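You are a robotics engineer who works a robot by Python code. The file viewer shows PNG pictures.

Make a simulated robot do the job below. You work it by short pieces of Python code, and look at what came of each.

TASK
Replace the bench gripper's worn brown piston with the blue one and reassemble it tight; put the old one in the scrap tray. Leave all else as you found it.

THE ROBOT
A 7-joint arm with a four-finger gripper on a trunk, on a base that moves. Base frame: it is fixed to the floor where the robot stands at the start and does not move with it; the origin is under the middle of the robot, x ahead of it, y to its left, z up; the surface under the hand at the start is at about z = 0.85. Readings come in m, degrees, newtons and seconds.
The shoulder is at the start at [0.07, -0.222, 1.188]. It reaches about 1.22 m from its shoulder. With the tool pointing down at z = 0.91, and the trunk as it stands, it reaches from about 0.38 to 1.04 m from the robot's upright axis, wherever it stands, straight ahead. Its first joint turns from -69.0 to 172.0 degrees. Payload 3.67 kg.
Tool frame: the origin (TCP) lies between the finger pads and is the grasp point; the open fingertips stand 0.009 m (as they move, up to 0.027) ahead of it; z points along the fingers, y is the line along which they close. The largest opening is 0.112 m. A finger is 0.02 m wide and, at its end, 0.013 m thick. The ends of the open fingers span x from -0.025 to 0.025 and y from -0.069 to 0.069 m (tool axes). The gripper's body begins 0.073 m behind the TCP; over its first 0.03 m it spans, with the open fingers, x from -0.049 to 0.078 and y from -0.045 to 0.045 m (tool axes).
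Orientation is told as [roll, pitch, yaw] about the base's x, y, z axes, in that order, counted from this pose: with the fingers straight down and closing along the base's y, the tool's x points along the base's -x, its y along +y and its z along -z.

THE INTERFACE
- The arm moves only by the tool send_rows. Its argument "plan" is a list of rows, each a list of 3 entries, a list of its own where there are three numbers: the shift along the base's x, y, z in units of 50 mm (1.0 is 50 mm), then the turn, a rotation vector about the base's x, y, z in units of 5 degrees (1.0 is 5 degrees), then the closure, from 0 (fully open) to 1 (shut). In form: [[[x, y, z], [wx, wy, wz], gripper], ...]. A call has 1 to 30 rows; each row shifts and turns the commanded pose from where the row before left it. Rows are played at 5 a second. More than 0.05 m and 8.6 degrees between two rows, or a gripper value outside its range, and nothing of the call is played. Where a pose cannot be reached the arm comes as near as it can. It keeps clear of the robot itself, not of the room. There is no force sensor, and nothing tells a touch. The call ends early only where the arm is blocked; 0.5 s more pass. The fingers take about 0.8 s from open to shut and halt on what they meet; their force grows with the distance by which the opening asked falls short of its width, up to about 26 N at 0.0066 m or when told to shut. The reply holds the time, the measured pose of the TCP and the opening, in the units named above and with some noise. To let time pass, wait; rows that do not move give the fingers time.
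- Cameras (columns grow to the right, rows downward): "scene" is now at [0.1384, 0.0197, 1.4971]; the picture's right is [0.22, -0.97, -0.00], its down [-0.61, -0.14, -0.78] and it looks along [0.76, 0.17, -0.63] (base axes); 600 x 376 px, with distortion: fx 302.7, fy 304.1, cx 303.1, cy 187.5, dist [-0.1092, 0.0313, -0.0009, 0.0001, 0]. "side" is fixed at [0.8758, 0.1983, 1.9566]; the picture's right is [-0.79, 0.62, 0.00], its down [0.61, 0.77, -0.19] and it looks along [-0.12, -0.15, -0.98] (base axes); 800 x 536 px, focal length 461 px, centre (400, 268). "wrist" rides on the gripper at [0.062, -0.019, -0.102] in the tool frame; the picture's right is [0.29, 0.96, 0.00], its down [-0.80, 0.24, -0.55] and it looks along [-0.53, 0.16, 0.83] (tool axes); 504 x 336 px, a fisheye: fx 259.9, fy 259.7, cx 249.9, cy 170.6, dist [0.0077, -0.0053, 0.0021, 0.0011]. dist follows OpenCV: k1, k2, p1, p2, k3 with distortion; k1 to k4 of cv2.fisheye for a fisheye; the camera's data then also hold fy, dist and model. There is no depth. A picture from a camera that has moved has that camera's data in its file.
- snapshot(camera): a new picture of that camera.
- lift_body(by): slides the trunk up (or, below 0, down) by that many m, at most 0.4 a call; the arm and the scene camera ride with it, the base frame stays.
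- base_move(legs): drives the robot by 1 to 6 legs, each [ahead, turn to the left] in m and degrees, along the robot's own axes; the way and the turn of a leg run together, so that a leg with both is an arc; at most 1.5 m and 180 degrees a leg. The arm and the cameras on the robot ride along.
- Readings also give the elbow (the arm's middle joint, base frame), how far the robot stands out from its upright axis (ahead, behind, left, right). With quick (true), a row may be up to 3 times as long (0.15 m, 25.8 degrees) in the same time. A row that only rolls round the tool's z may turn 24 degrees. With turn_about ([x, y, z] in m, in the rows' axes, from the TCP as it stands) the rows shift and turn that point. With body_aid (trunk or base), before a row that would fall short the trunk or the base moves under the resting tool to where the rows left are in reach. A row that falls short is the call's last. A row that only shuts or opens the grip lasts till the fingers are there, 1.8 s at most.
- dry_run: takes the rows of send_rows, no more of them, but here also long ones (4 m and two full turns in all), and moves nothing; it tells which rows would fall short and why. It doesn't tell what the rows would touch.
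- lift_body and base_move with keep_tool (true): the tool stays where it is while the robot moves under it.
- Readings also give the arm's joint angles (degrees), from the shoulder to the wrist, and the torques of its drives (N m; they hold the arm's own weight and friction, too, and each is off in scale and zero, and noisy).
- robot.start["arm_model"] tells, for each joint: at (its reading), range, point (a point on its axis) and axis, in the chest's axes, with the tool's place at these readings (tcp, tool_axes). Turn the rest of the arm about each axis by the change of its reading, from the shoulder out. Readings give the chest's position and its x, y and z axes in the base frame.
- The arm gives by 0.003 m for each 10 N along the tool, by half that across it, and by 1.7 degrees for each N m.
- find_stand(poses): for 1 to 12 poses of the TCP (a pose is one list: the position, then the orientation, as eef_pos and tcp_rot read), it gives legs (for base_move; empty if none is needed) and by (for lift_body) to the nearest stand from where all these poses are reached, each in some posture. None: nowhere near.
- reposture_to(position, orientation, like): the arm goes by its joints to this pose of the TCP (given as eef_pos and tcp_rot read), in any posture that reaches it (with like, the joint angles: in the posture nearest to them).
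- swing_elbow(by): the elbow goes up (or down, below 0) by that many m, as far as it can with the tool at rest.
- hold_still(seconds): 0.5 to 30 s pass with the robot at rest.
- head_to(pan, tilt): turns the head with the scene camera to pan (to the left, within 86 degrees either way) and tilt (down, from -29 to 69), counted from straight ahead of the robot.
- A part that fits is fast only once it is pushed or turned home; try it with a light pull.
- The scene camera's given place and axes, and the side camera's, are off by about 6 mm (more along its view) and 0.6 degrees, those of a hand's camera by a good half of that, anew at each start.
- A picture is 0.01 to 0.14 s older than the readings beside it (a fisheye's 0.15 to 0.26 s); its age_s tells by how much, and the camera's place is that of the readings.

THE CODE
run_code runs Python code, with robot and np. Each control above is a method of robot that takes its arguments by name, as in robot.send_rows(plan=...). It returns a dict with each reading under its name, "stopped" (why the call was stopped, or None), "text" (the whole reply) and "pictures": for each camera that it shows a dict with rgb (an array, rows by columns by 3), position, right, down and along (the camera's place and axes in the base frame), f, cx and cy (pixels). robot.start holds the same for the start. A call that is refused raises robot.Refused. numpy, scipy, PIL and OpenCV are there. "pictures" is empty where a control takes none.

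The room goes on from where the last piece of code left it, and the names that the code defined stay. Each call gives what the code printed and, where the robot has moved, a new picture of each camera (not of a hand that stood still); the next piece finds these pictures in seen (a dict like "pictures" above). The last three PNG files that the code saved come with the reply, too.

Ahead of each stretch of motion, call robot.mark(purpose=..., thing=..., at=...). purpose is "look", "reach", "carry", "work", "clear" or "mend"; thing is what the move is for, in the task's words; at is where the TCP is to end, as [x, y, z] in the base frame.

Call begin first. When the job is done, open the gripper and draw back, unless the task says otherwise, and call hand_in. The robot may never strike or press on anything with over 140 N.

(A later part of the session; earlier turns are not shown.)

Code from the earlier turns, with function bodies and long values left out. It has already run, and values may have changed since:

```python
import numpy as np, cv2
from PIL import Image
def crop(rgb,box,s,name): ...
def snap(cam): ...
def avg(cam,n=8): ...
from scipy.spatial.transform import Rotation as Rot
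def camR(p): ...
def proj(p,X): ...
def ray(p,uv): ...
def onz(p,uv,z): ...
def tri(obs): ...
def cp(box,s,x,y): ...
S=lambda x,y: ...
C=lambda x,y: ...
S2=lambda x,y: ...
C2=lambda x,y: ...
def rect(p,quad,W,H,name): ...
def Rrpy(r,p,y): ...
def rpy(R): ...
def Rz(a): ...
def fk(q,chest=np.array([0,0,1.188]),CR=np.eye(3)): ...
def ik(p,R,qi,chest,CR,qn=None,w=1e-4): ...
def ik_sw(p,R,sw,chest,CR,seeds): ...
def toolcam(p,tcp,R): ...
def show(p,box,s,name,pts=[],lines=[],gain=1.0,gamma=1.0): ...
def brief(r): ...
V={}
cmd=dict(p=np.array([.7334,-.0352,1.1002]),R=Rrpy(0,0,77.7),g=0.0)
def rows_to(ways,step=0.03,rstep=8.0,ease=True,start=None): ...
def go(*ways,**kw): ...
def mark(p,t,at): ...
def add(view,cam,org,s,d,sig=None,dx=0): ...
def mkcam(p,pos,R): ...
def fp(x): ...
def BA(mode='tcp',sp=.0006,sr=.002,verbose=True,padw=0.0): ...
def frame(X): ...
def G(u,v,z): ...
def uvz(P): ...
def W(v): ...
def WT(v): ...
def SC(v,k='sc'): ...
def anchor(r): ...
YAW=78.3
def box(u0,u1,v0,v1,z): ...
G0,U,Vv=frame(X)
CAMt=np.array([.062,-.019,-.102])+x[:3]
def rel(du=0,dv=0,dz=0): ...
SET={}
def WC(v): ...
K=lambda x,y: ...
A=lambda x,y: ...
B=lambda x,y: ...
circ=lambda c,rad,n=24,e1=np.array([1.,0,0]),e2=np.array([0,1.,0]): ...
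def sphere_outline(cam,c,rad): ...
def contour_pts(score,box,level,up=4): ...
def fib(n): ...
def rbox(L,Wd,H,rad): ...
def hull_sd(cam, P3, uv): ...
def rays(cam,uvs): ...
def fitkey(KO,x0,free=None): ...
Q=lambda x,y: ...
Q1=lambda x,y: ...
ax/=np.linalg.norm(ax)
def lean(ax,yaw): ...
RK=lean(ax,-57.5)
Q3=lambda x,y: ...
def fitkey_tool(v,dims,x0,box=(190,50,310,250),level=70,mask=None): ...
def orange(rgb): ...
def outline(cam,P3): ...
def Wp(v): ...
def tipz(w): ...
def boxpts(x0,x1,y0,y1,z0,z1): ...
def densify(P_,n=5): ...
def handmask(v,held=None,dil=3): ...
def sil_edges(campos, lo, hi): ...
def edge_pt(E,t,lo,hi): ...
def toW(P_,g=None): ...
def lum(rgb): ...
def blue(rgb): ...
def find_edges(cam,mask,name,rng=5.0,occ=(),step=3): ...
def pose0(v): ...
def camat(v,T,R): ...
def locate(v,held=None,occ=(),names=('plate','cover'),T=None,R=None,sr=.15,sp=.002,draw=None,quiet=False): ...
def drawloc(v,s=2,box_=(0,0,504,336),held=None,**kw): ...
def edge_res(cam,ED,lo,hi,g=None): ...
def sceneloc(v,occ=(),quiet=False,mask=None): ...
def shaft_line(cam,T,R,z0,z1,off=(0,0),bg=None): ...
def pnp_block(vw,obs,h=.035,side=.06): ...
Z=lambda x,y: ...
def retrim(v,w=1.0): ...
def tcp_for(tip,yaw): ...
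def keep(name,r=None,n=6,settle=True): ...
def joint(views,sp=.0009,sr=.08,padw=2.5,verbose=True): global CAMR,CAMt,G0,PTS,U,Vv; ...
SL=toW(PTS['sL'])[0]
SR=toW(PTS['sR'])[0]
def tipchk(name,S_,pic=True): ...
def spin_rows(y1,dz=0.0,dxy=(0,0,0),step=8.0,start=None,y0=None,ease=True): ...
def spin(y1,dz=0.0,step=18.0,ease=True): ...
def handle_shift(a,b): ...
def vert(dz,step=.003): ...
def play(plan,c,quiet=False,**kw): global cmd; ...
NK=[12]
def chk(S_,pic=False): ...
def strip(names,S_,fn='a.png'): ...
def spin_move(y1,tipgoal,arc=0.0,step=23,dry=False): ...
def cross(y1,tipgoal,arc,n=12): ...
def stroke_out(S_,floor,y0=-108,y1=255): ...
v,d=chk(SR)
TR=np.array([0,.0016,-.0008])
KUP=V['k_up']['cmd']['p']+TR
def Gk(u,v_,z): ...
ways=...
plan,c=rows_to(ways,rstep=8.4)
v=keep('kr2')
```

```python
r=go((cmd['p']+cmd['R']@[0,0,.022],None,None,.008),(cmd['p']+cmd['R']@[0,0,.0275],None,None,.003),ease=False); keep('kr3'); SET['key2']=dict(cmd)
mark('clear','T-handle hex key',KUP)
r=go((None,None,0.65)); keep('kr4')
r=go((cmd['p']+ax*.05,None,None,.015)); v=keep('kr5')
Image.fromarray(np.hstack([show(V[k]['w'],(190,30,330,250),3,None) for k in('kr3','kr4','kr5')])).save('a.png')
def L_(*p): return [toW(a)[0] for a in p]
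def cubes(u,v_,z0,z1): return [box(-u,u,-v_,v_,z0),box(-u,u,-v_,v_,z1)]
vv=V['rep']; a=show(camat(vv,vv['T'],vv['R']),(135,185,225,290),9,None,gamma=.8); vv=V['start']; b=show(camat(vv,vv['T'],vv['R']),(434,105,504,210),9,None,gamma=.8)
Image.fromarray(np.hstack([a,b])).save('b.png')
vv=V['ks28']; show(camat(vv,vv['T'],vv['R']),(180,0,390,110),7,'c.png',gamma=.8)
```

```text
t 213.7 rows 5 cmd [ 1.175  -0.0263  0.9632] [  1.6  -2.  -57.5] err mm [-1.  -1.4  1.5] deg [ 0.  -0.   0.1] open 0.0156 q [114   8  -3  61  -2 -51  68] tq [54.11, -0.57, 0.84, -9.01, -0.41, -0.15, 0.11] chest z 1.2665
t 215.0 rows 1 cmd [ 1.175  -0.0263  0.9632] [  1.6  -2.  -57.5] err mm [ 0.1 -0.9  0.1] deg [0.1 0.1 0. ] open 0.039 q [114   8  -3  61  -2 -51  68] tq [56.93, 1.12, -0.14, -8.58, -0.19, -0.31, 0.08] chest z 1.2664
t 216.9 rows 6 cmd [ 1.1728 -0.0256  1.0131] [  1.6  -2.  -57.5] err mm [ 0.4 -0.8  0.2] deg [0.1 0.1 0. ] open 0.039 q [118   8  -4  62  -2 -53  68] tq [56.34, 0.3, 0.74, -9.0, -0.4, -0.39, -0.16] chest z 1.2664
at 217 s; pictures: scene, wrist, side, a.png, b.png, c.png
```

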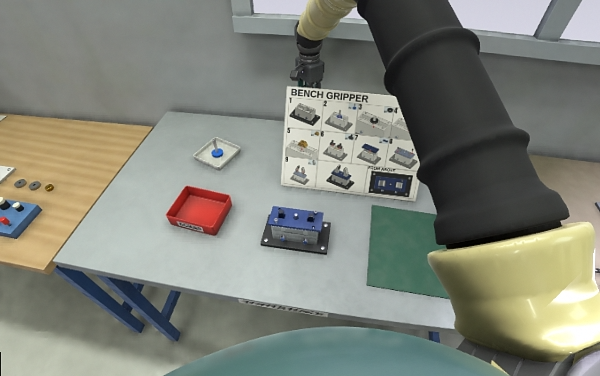

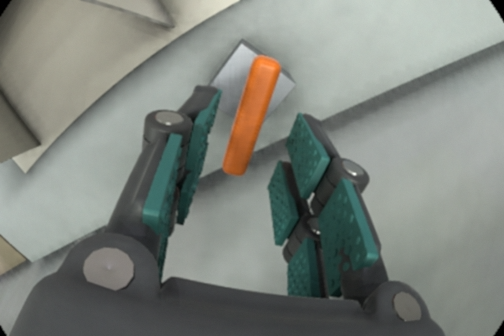

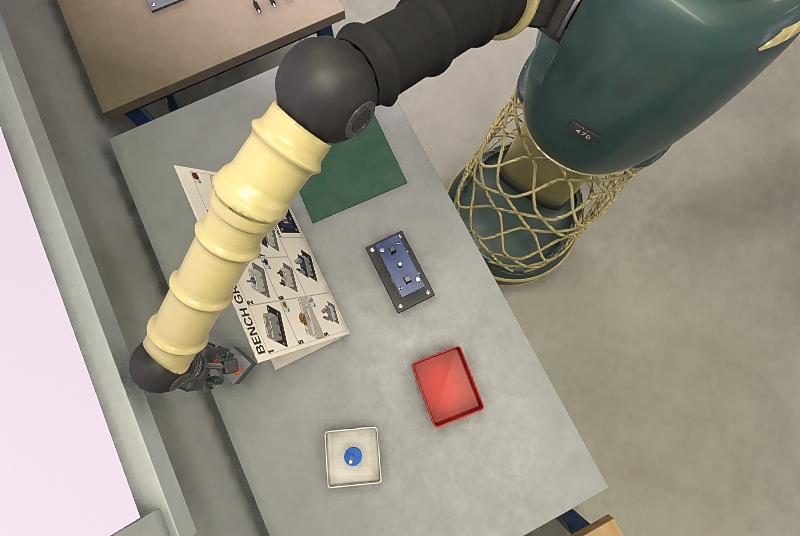

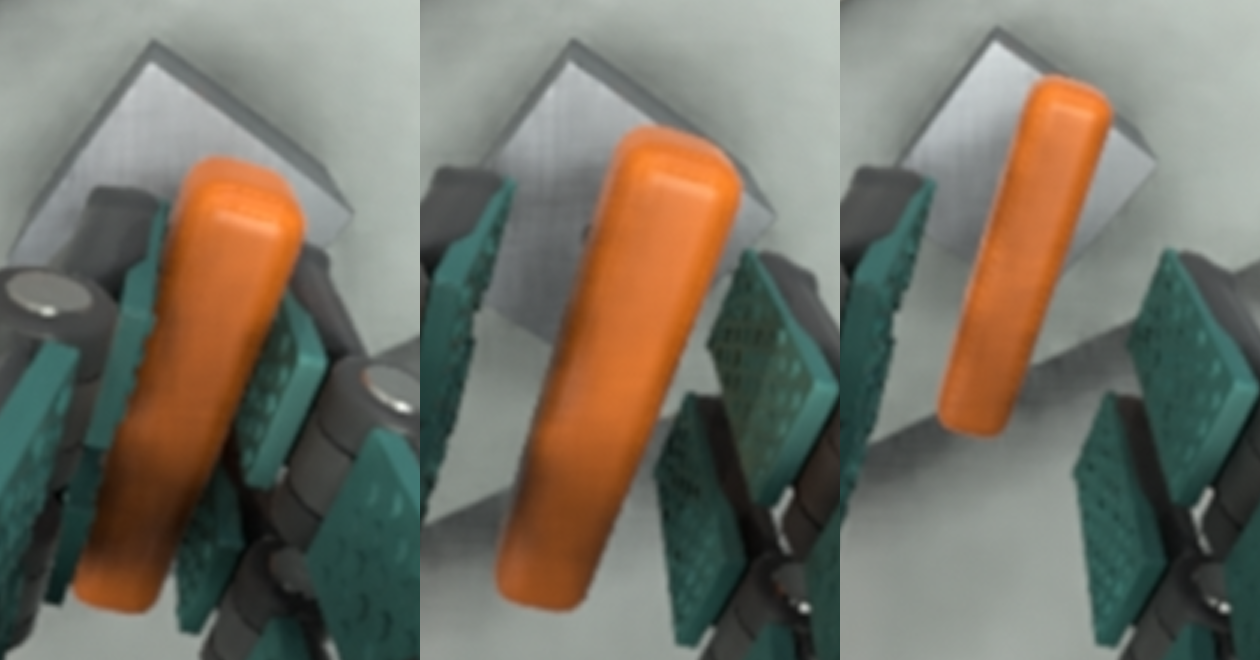

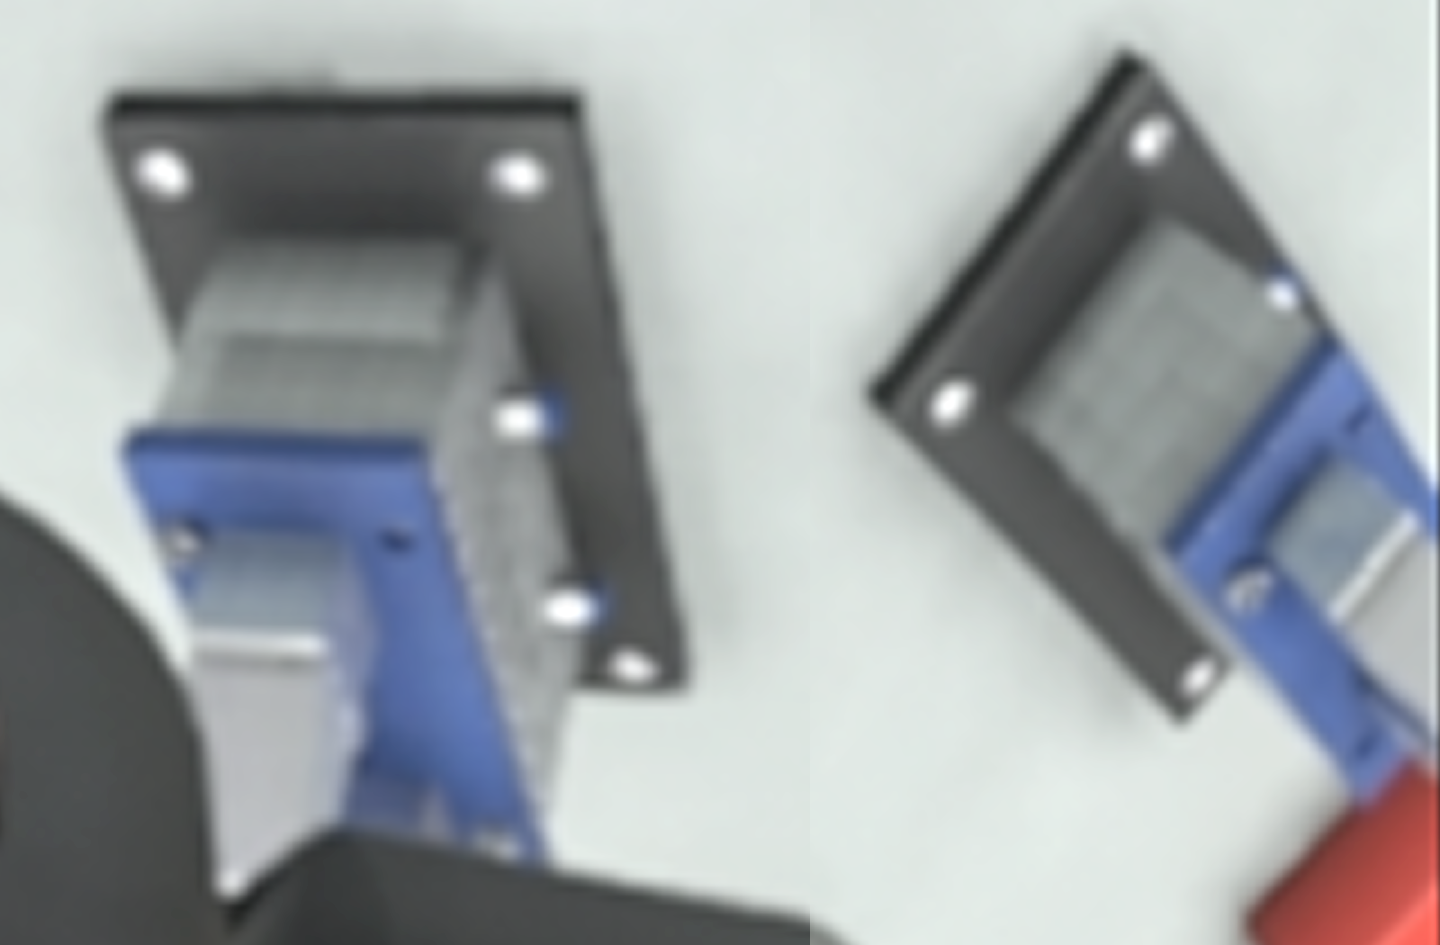

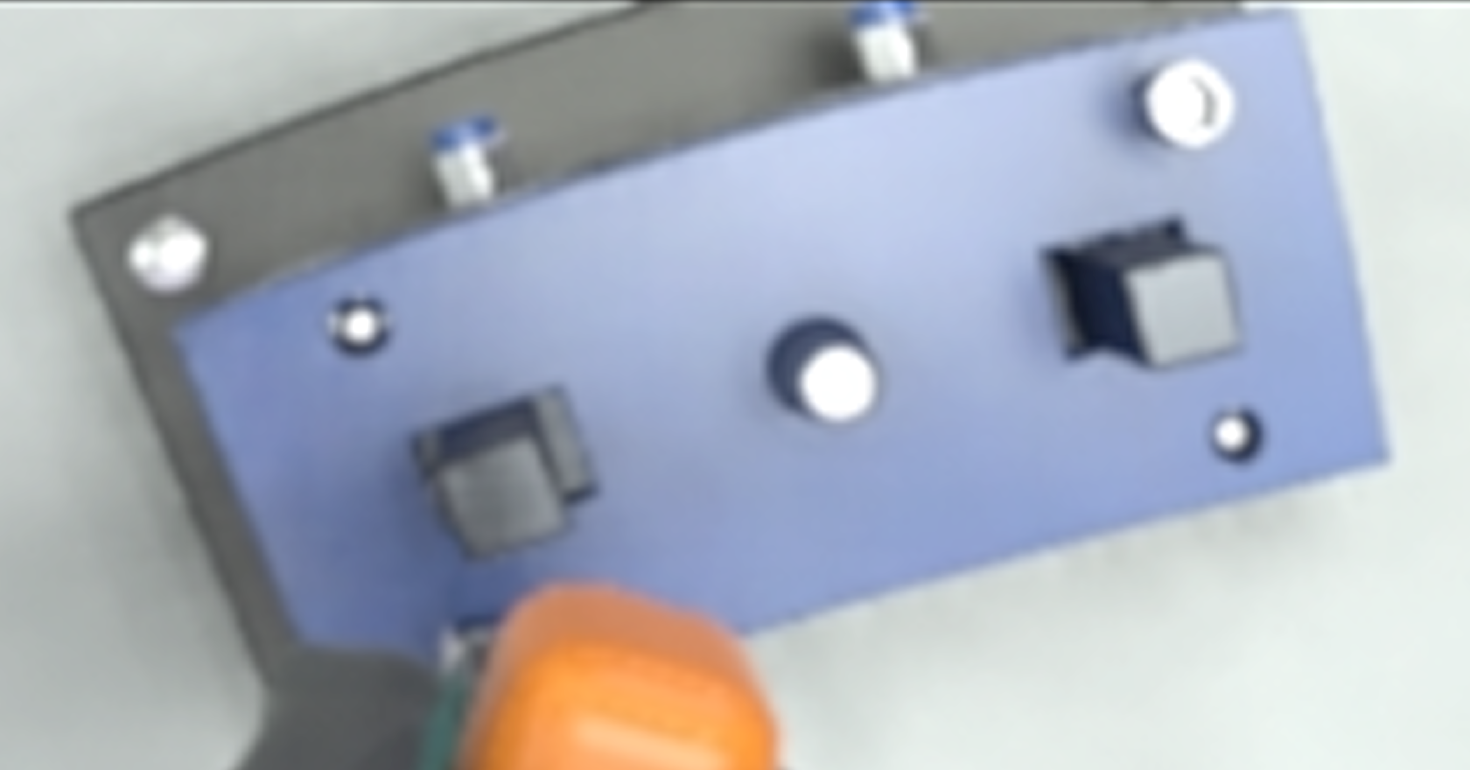

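```python
def cv_(k): return camat(V[k],V[k]['T'],V[k]['R'])
for k,org,s,pts,z in[('rep',(135,185),9,[(222,240),(495,255),(583,640)],.8583),('rep',(135,185),9,[(152,425),(432,425),(548,830)],.923),('start',(434,105),9,[(1015-810,412),(1168-810,215)],.8583),('start',(434,105),9,[(1150-810,555)],.923)]:
    for a in pts: print(k,z,np.round(uvz(onz(cv_(k),cp(org,s,*a),z))*1e3,1))
for a in[(275,205),(995,375)]: print('ks1b',np.round(uvz(onz(cv_('ks1b'),cp((120,20),7,*a),.8583))*1e3,1))
c_=cv_('ks28'); Z=lambda x,y:cp((180,0),7,x,y)
print('slot',[np.round(uvz(onz(c_,Z(*a),.9271))*1e3,1) for a in[(1042,250),(1182,218),(1066,356),(412,435),(560,385),(598,493)]])
c1=cv_('ks1b'); Z1=lambda x,y:cp((120,20),7,x,y); c3=cv_('in3'); Z3=lambda x,y:cp((150,0),5,x,y)
for n,a,b,c3p in[('postR front-right',(437,480),(143,505),(665,115)),('postR front-left',(535,452),(226,510),(643,190)),('postR back-left',(568,527),(216,598),(566,166)),('postR back-right',(475,556),(136,590),(590,96)),('rod',(838,385),(485,604),(533,381))]:
    P_,e=tri([(c_,Z(*a)),(c1,Z1(*b)),(c3,Z3(*c3p))]); print(n,np.round(uvz(P_)*1e3,1),e)
print('postL',[np.round(uvz(onz(c_,Z(*a),.946))*1e3,1) for a in[(1130,272),(1222,250),(1240,345),(1155,368)]])
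print('sL',np.round(uvz(onz(c_,Z(1190,102),.9376))*1e3,1))
a=show(cv_('ks7'),(215,25,330,125),6,None,lines=[box(-.0679,.0679,-.0288,.0288,.923)],gamma=.7)
b=show(cv_('fR_pre'),(180,15,335,135),5,None,lines=[box(-.0679,.0679,-.0288,.0288,.923),box(-.058,.058,-.029,.029,.8583)],gamma=.6)
Image.fromarray(np.hstack([a,b])).save('a.png')
```

```text
rep 0.8583 [-57.5  29.1 858.3]
rep 0.8583 [-54.3 -28.6 858.3]
rep 0.8583 [ 69.  -27.2 858.3]
rep 0.923 [-70.5  21.4 923. ]
rep 0.923 [-72.9 -32.2 923. ]
rep 0.923 [ 53.3 -30.9 923. ]
start 0.8583 [-54.4  27.6 858.3]
start 0.8583 [-53.1 -30.3 858.3]
start 0.923 [-70.1  31.8 923. ]
ks1b [-60.9 -27.5 858.3]
ks1b [ 59.6 -28.4 858.3]
slot [array([ 29.5,  -6.5, 927.1]), array([ 47.3,  -6.5, 927.1]), array([ 29. ,   6.5, 927.1]), array([-46.7,  -6.7, 927.1]), array([-28.8,  -6.8, 927.1]), array([-28.8,   6.9, 927.1])]
postR front-right [-44.   -4.7 947.3] [array([-0.19, -0.88]), array([-0.37,  0.24]), array([-0.69,  0.  ])]
postR front-left [-33.2  -5.1 946.5] [array([-0.38, -2.27]), array([-0.22,  1.33]), array([-0.67, -0.75])]
postR back-left [-32.8   5.5 946.1] [array([-0.09, -0.11]), array([0.1 , 0.18]), array([ 0.08, -0.09])]
postR back-right [-43.1   5.5 948. ] [array([0.06, 0.57]), array([-0.11, -0.46]), array([-0.05,  0.39])]
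rod [ -0.1   0.2 941. ] [array([ 0.08, -0.11]), array([0.02, 0.1 ]), array([ 0.06, -0.15])]
postL [array([ 33.4,  -4.5, 946. ]), array([ 44.4,  -4.7, 946. ]), array([ 44. ,   6.1, 946. ]), array([ 33.6,   6.4, 946. ])]
sL [ 48.  -20.6 937.6]
at 217 s; pictures: a.png
```

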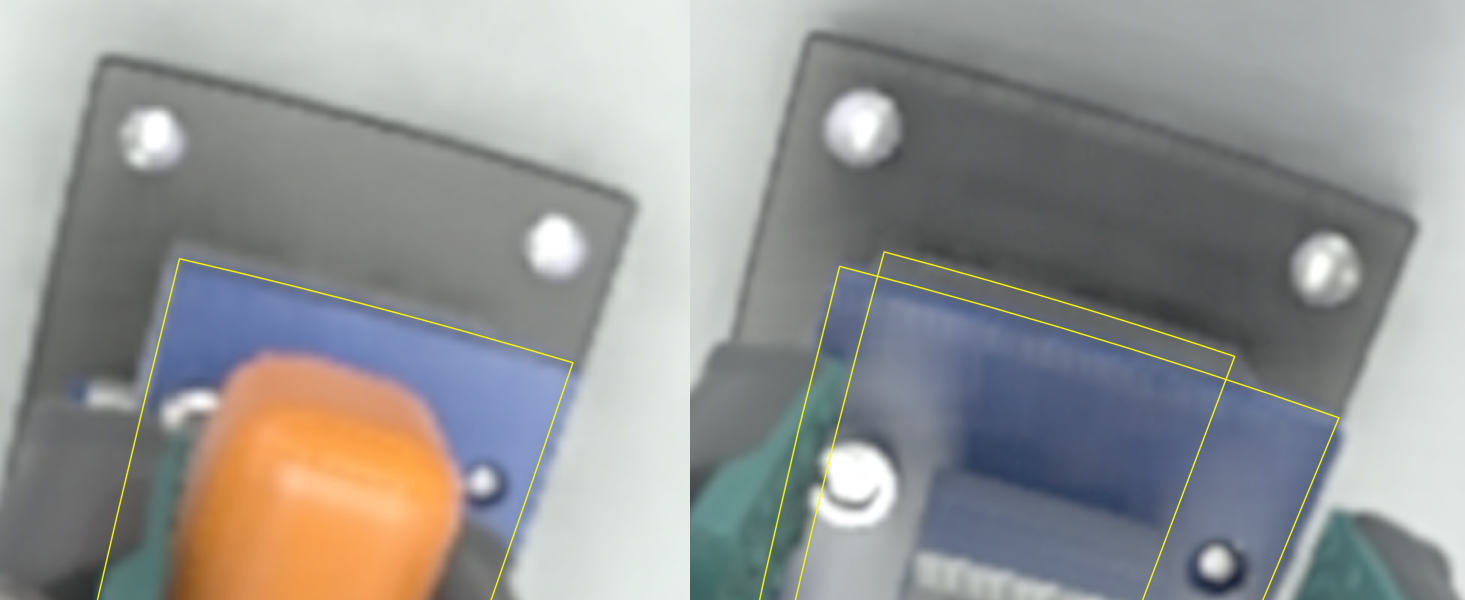

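```python
mark('reach',"bench gripper's cover",G(0,0,.947))
ways=[(Gk(.085,.425,1.022),-60,None,.02),(G(.17,.385,1.03),-50,None,.03),(G(.19,.24,1.04),-10,0.5,.035),(G(.09,.06,1.02),50,0.32,.035),(G(0,0,.985),YAW,0.32,.025),(G(0,0,.962),None,None,.012)]
plan,c=rows_to(ways); print(len(plan),robot.dry_run(plan=plan[:30])['text'])
r=play(plan,c); v=keep('c0'); locate(v); print('T-cmd',(uvz(v['T'])-uvz(cmd['p']))*1e3)
Image.fromarray(drawloc(v,3,(60,0,450,300),lines=[box(-.0679,.0679,-.0288,.0288,.9271)],pts=[SL+[0,0,.004],SR+[0,0,.004]])).save('a.png')
```

```text
28 every row is in reach
t 223.4 rows 28 cmd [0.7413 0.0328 0.962 ] [ 0.   0.  78.3] err mm [ 0.5 -2.8  3.1] deg [0.  0.  0.4] open 0.0761 q [138  10  13 128 -53 -20  -7] tq [36.14, 2.74, 5.0, 0.38, -0.14, -0.48, -0.02] chest z 1.2673
located uvz [ -3.65   0.44 963.61] rpy [-0.01 -0.23 78.74] d(read) [-0.  -0.5 -1.4] sd [0.06 0.07 0.09] n {'plate': 43, 'cover': 182} med 0.1
T-cmd [-3.6461  0.443   1.6149]
at 224 s; pictures: scene, wrist, side, a.png
```

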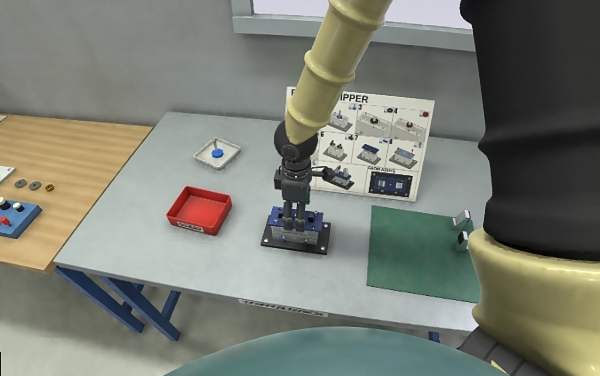

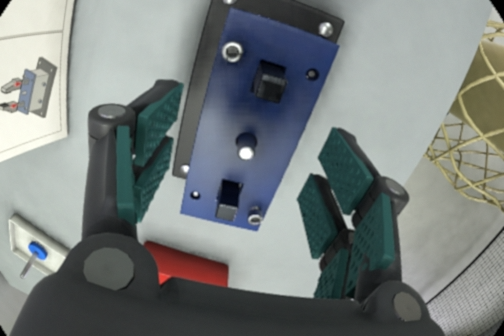

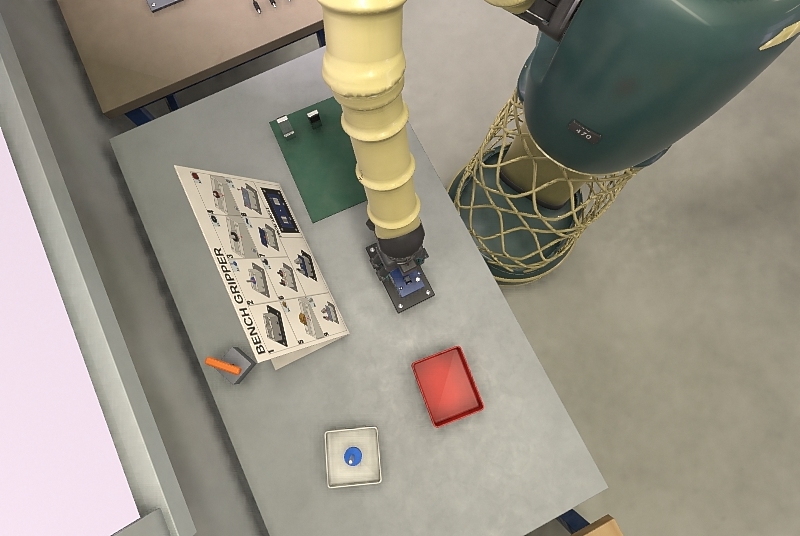

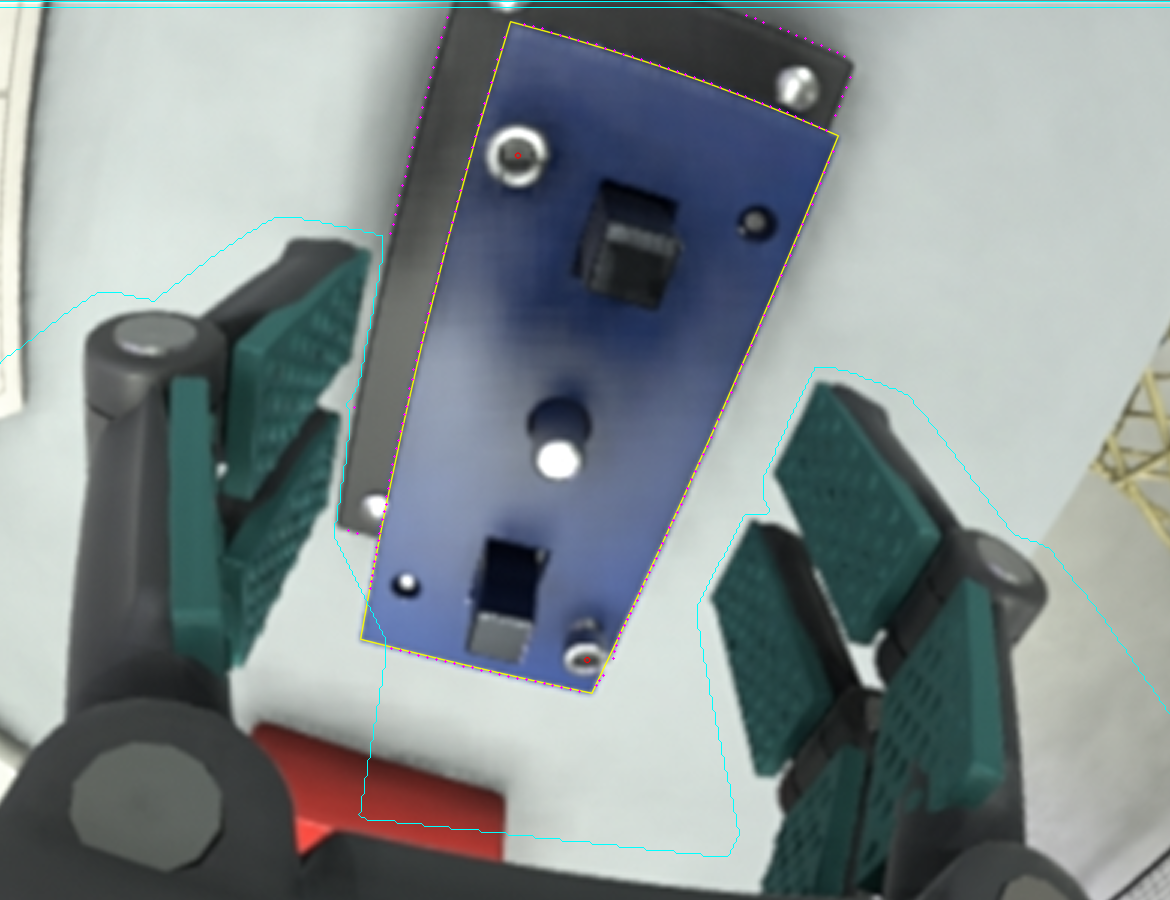

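```python
def tips(k,org,s,pts,y):
    o=[]
    for a in pts:
        d=ray(WT(V[k]),cp(org,s,*a)); o.append(CAMt+d*(y-CAMt[1])/d[1])
    return np.round(np.array(o)[:,[0,2]]*1e3,1).tolist()
def tips_x(k,org,s,pts):
    o=[]
    for a,x_ in zip(pts,(.025,.005,-.005,-.025)):
        d=ray(WT(V[k]),cp(org,s,*a)); o.append(CAMt+d*(x_-CAMt[0])/d[0])
    return np.round(np.array(o)[:,[1,2]]*1e3,1).tolist()
print(.0761,tips('c0',(60,0),3,[(818,380),(775,472),(752,519),(711,598)],.03805))
print(.0561,tips('in2',(0,0),3,[(946,356),(901,452),(880,497),(843,577)],.02805))
print(.112,tips('in1',(320,125),8,[(405,185),(260,437),(192,550),(61,763)],.056))
print(.0448,tips('k1',(0,0),3,[(913,344),(870,438),(851,488),(815,567)],.0224))
print(.0387,tips('k2',(150,60),5,[(741,263),(674,427),(645,503),(583,635)],.01935))
show(V['c0']['w'],(290,120,370,230),9,'a.png',gamma=.7)
```

```text
0.0761 [[24.7, 21.8], [5.9, 21.6], [-4.6, 21.5], [-24.4, 21.8]]
0.0561 [[25.4, 23.0], [5.4, 24.3], [-4.7, 24.7], [-24.3, 24.9]]
0.112 [[24.9, 8.8], [5.1, 9.0], [-4.7, 9.1], [-24.9, 8.9]]
0.0448 [[25.1, 24.6], [5.3, 26.7], [-4.9, 25.4], [-24.7, 26.6]]
0.0387 [[24.8, 25.7], [5.2, 25.9], [-4.2, 25.1], [-24.9, 27.7]]
at 224 s; pictures: a.png
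```

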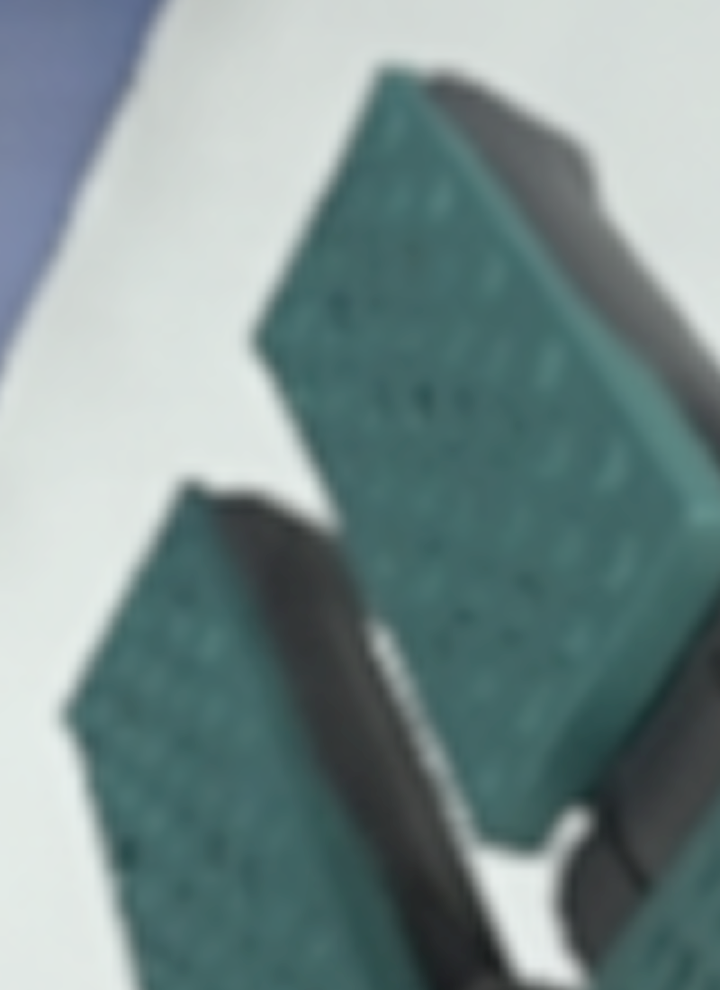

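```python
def tipz(w): return np.interp(w,[0,.016,.026,.039,.045,.056,.076,.095,.112],[.0268,.027,.027,.0263,.0259,.0249,.0217,.016,.009])
def retrim(v,w=1.0,rot=True):
    d=(v['T']-cmd['p'])*w; cmd['p']=cmd['p']+d
    rv=Rot.from_matrix(v['R']@cmd['R'].T).as_rotvec()*w*(.7 if rot else 0); cmd['R']=Rot.from_rotvec(rv).as_matrix()@cmd['R']; print('trim',np.round(d*1e3,2),np.round(np.degrees(rv),2))
YAW=78.24
retrim(v)
r=go((G(0,0,.9472),YAW,0.40,.006),ease=False); v=keep('c1'); locate(v); print('T-cmd',(uvz(v['T'])-uvz(cmd['p']))*1e3)
```

```text
trim [-0.31 -3.66  1.61] [ 0.16 -0.04  0.31]
t 224.9 rows 3 cmd [0.7413 0.0328 0.9472] [ 0.   0.  78.2] err mm [-1.   2.3  0.4] deg [-0.4  0.2 -0.1] open 0.0671 q [137   8  12 127 -53 -18  -6] tq [36.36, 3.3, 3.52, -0.47, -0.46, -0.53, -0.17] chest z 1.2673
located uvz [  0.61  -0.13 946.14] rpy [-0.04  0.29 78.26] d(read) [ 0.9 -1.5 -1. ] sd [0.05 0.06 0.08] n {'plate': 34, 'cover': 151} med 0.13
T-cmd [ 0.6081 -0.1253 -1.0587]
at 225 s; pictures: scene, wrist, side
```

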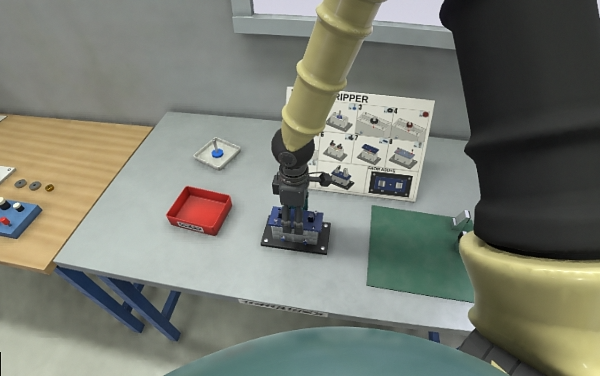

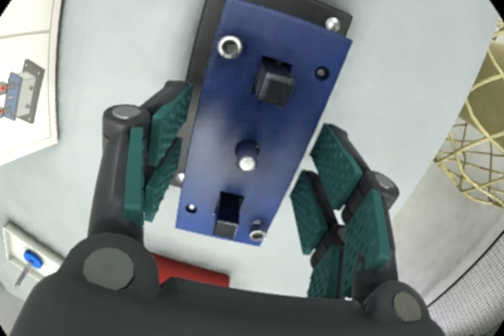

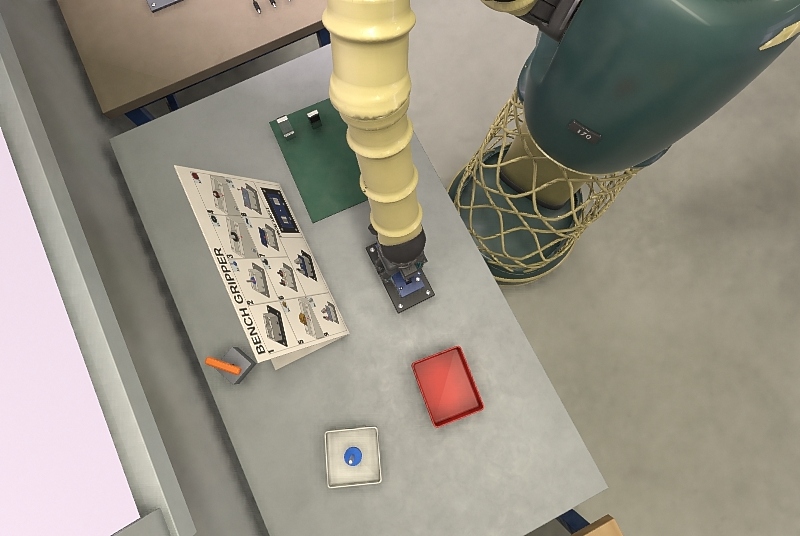

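```python
r=go((rel(du=-.0004,dz=.0009),None,0.47),(None,None,1.0)); v=keep('c2'); locate(v); print('T-cmd',(uvz(v['T'])-uvz(cmd['p']))*1e3)
mark('work',"bench gripper's cover",G(0,0,.985))
r=go((rel(dz=.006),None,None,.0015),ease=False); v=keep('c3')
Image.fromarray(np.hstack([show(V[k]['w'],(140,0,370,260),3,None) for k in('c2','c3')])).save('a.png')
Image.fromarray(np.hstack([show(V[k]['sc'],(255,190,340,260),8,None) for k in('c2','c3')])).save('b.png')
```

```text
t 226.6 rows 2 cmd [0.7413 0.0324 0.9481] [ 0.   0.  78.2] err mm [ 0.5  1.  -1.5] deg [-0.3  0.2 -0. ] open 0.0581 q [137   9  12 127 -53 -18  -6] tq [37.71, 2.81, 4.6, 0.62, -0.33, -0.61, 0.03] chest z 1.2673
located uvz [  0.39  -0.18 947.15] rpy [ 0.01  0.31 78.3 ] d(read) [ 0.1 -0.5 -0.5] sd [0.07 0.06 0.09] n {'plate': 34, 'cover': 109} med 0.08
T-cmd [ 0.7891 -0.1827 -0.9531]
t 228.2 rows 4 cmd [0.7413 0.0324 0.9541] [ 0.   0.  78.2] err mm [-0.6  2.7 -2.6] deg [-0.6  0.2 -0. ] open 0.0581 q [137   9  12 127 -53 -19  -6] tq [37.74, 3.06, 4.29, -1.19, -0.25, -0.32, -0.01] chest z 1.2672
at 229 s; pictures: scene, wrist, side, a.png, b.png
```

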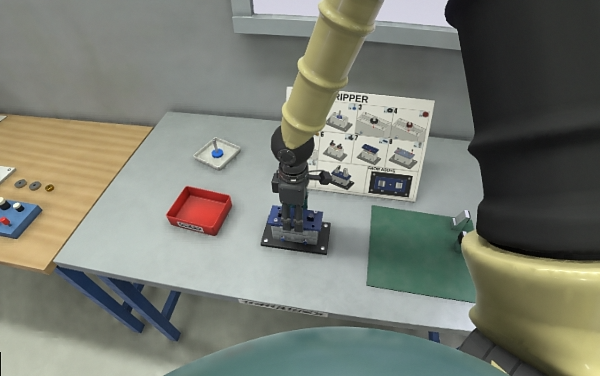

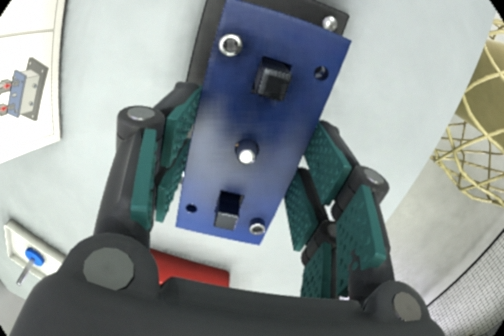

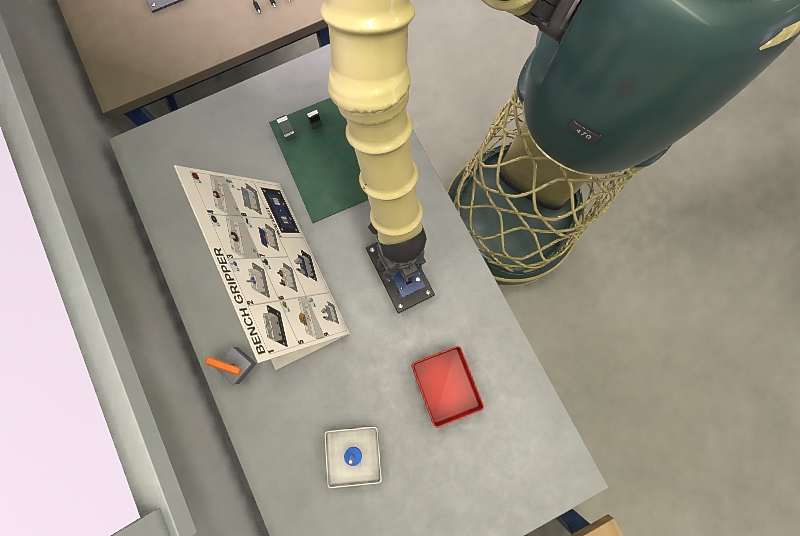

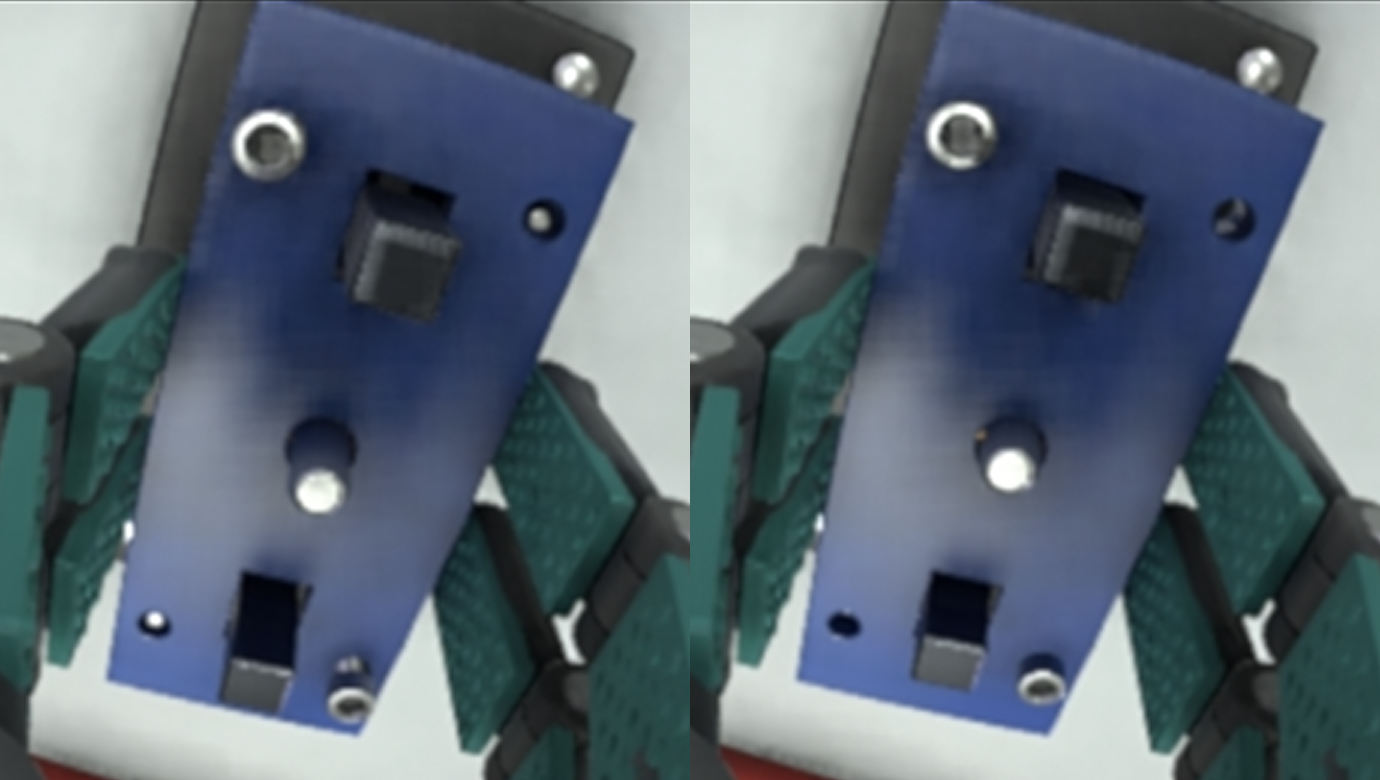

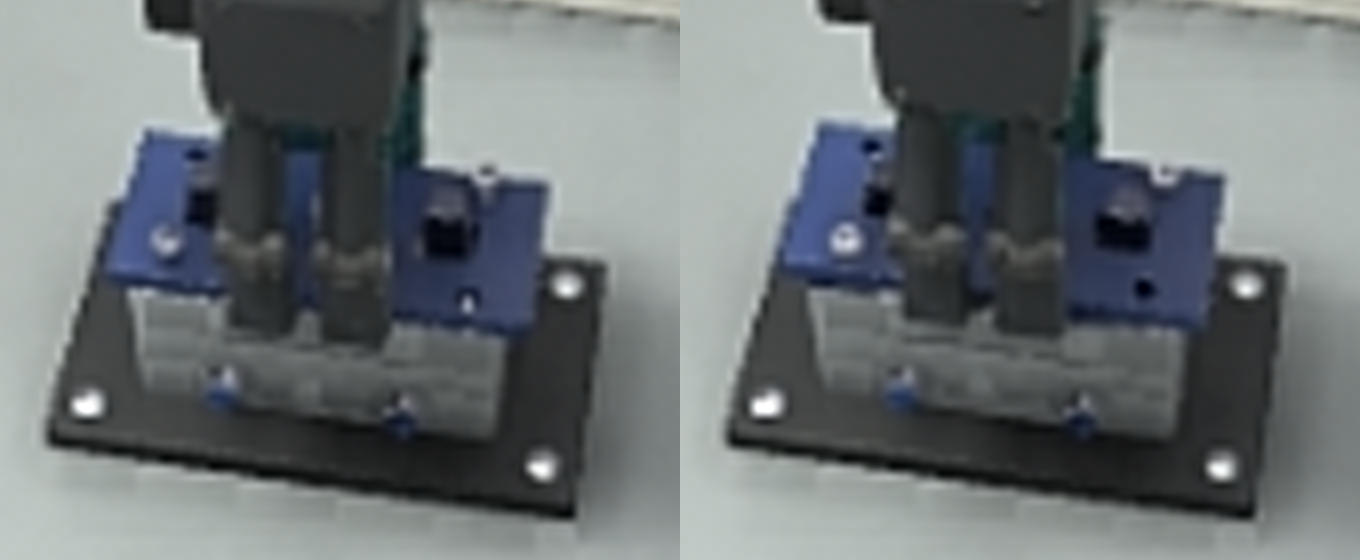

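```python
HELDC=[boxpts(-.07,.07,-.03,.03,.019,.025)]
locate(v,HELDC,names=('plate',)); print('T-cmd',(uvz(v['T'])-uvz(cmd['p']))*1e3)
r=go((rel(dz=.003),None,None,.0015),ease=False); v=keep('c4'); locate(v,HELDC,names=('plate',)); print('T-cmd',(uvz(v['T'])-uvz(cmd['p']))*1e3)
Image.fromarray(np.hstack([show(V[k]['w'],(140,0,370,260),3,None) for k in('c3','c4')])).save('a.png')
```

```text
located uvz [  1.31  -0.37 952.34] rpy [ 0.12  0.24 78.24] d(read) [ 0.8 -0.6 -0.8] sd [0.31 0.33 0.52] n {'plate': 32} med 0.04
T-cmd [ 1.7072 -0.3717 -1.7635]
t 229.6 rows 2 cmd [0.7413 0.0324 0.9571] [ 0.   0.  78.2] err mm [ 0.6  1.5 -1. ] deg [-0.3  0.3  0.1] open 0.0581 q [138   9  13 127 -53 -20  -6] tq [36.76, 1.99, 4.44, 0.41, -0.2, -0.56, -0.07] chest z 1.2673
located uvz [  1.49   0.43 955.94] rpy [ 0.11  0.24 78.28] d(read) [0.2 0.2 0.1] sd [0.31 0.33 0.53] n {'plate': 33} med 0.05
T-cmd [ 1.8878  0.4323 -1.156 ]
at 230 s; pictures: scene, wrist, side, a.png
```

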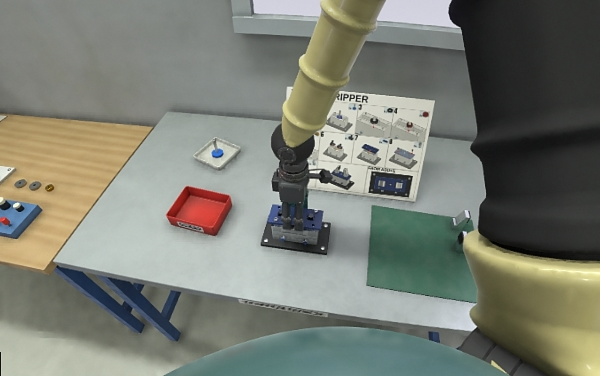

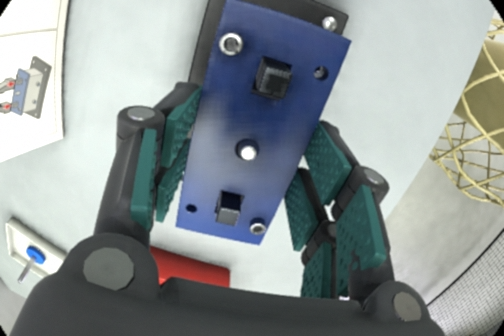

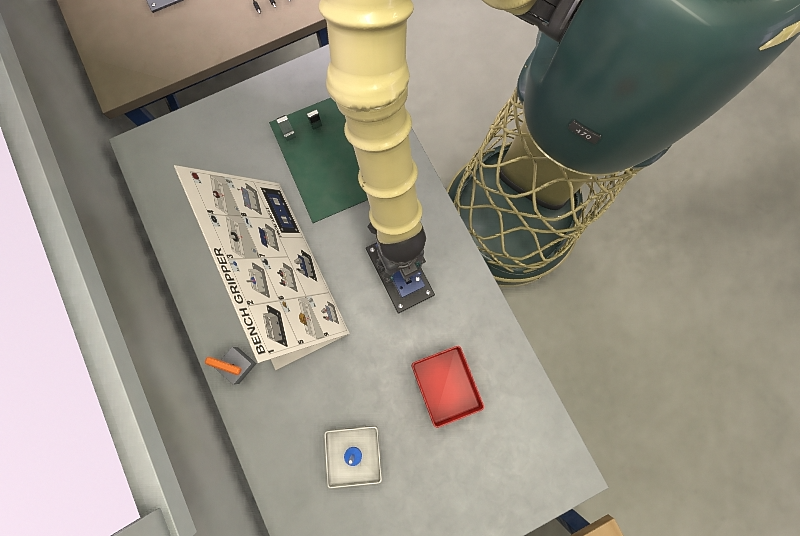

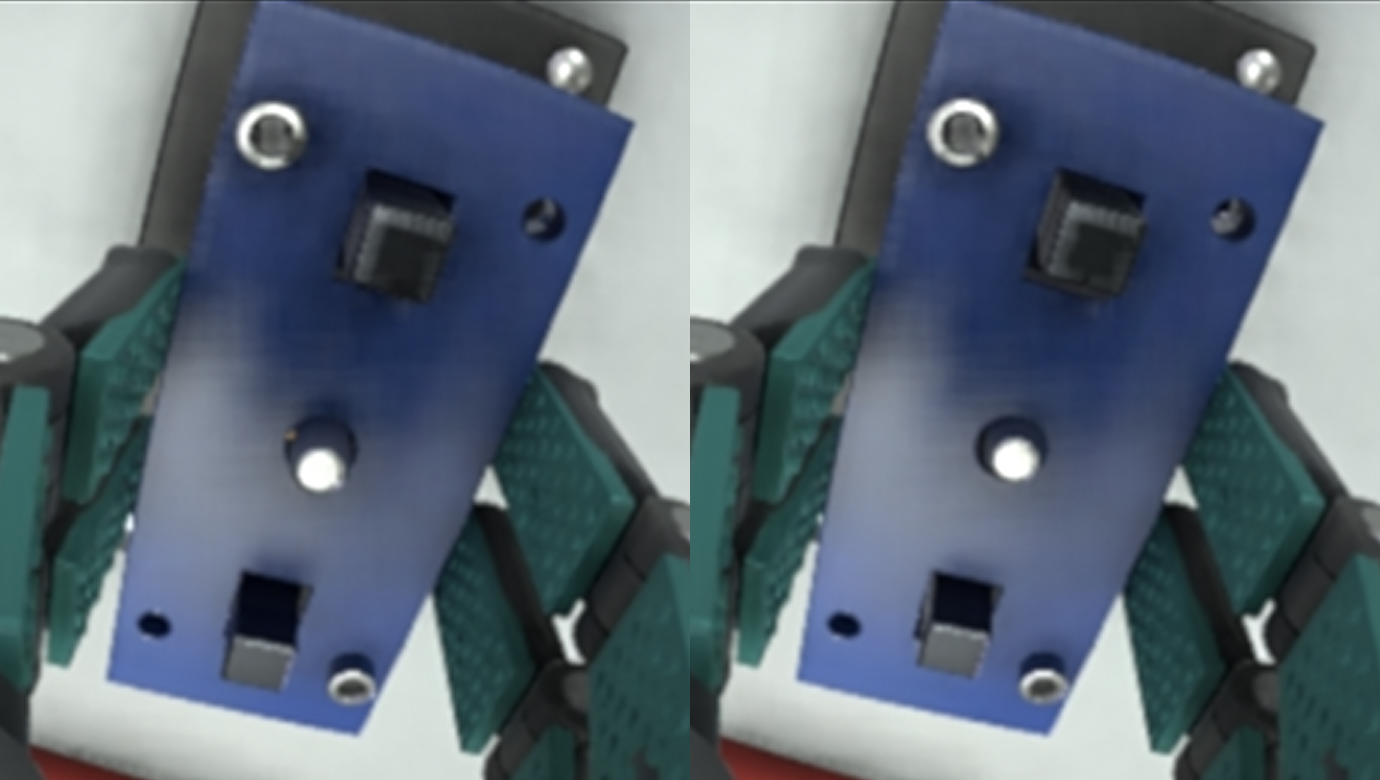

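```python
mark('carry',"bench gripper's cover",G(-.335,.005,.876))
cmd['p']=cmd['p']+np.array([0,.0008,-.001])
r=go((G(0,0,.985),None,None,.006),(G(-.03,0,1.0),None,None,.015),(G(-.13,.002,.995),None,None,.025),(G(-.30,.005,.94),None,None,.025),(G(-.335,.005,.905),None,None,.015),(G(-.335,.005,.884),None,None,.008)); v=keep('c5')
r=go((G(-.335,.005,.8765),None,None,.0025),ease=False); v=keep('c6')
Image.fromarray(np.hstack([show(V[k]['w'],(140,0,370,260),3,None) for k in('c5','c6')])).save('a.png')
show(SC(v,'sd'),(365,228,435,312),12,'b.png')
show(SC(v),(260,195,335,255),14,'c.png')
```

```text
t 236.5 rows 30 cmd [ 0.6779 -0.2962  0.884 ] [ 0.   0.  78.2] err mm [ 0.5 -0.4 -1.1] deg [-0.3  0.3  0.1] open 0.0581 q [132  16 -29 135 -70  12 -22] tq [32.1, -5.75, -3.39, 5.33, -0.47, -0.64, 0.06] chest z 1.2671
t 237.7 rows 3 cmd [ 0.6779 -0.2962  0.8765] [ 0.   0.  78.2] err mm [-0.3  1.2  2.6] deg [-0.2  0.1  0.1] open 0.0581 q [131  15 -29 135 -69  13 -22] tq [28.86, -5.86, -2.83, 3.98, -0.43, -0.6, -0.05] chest z 1.2674
at 238 s; pictures: scene, wrist, side, a.png, b.png, c.png
```

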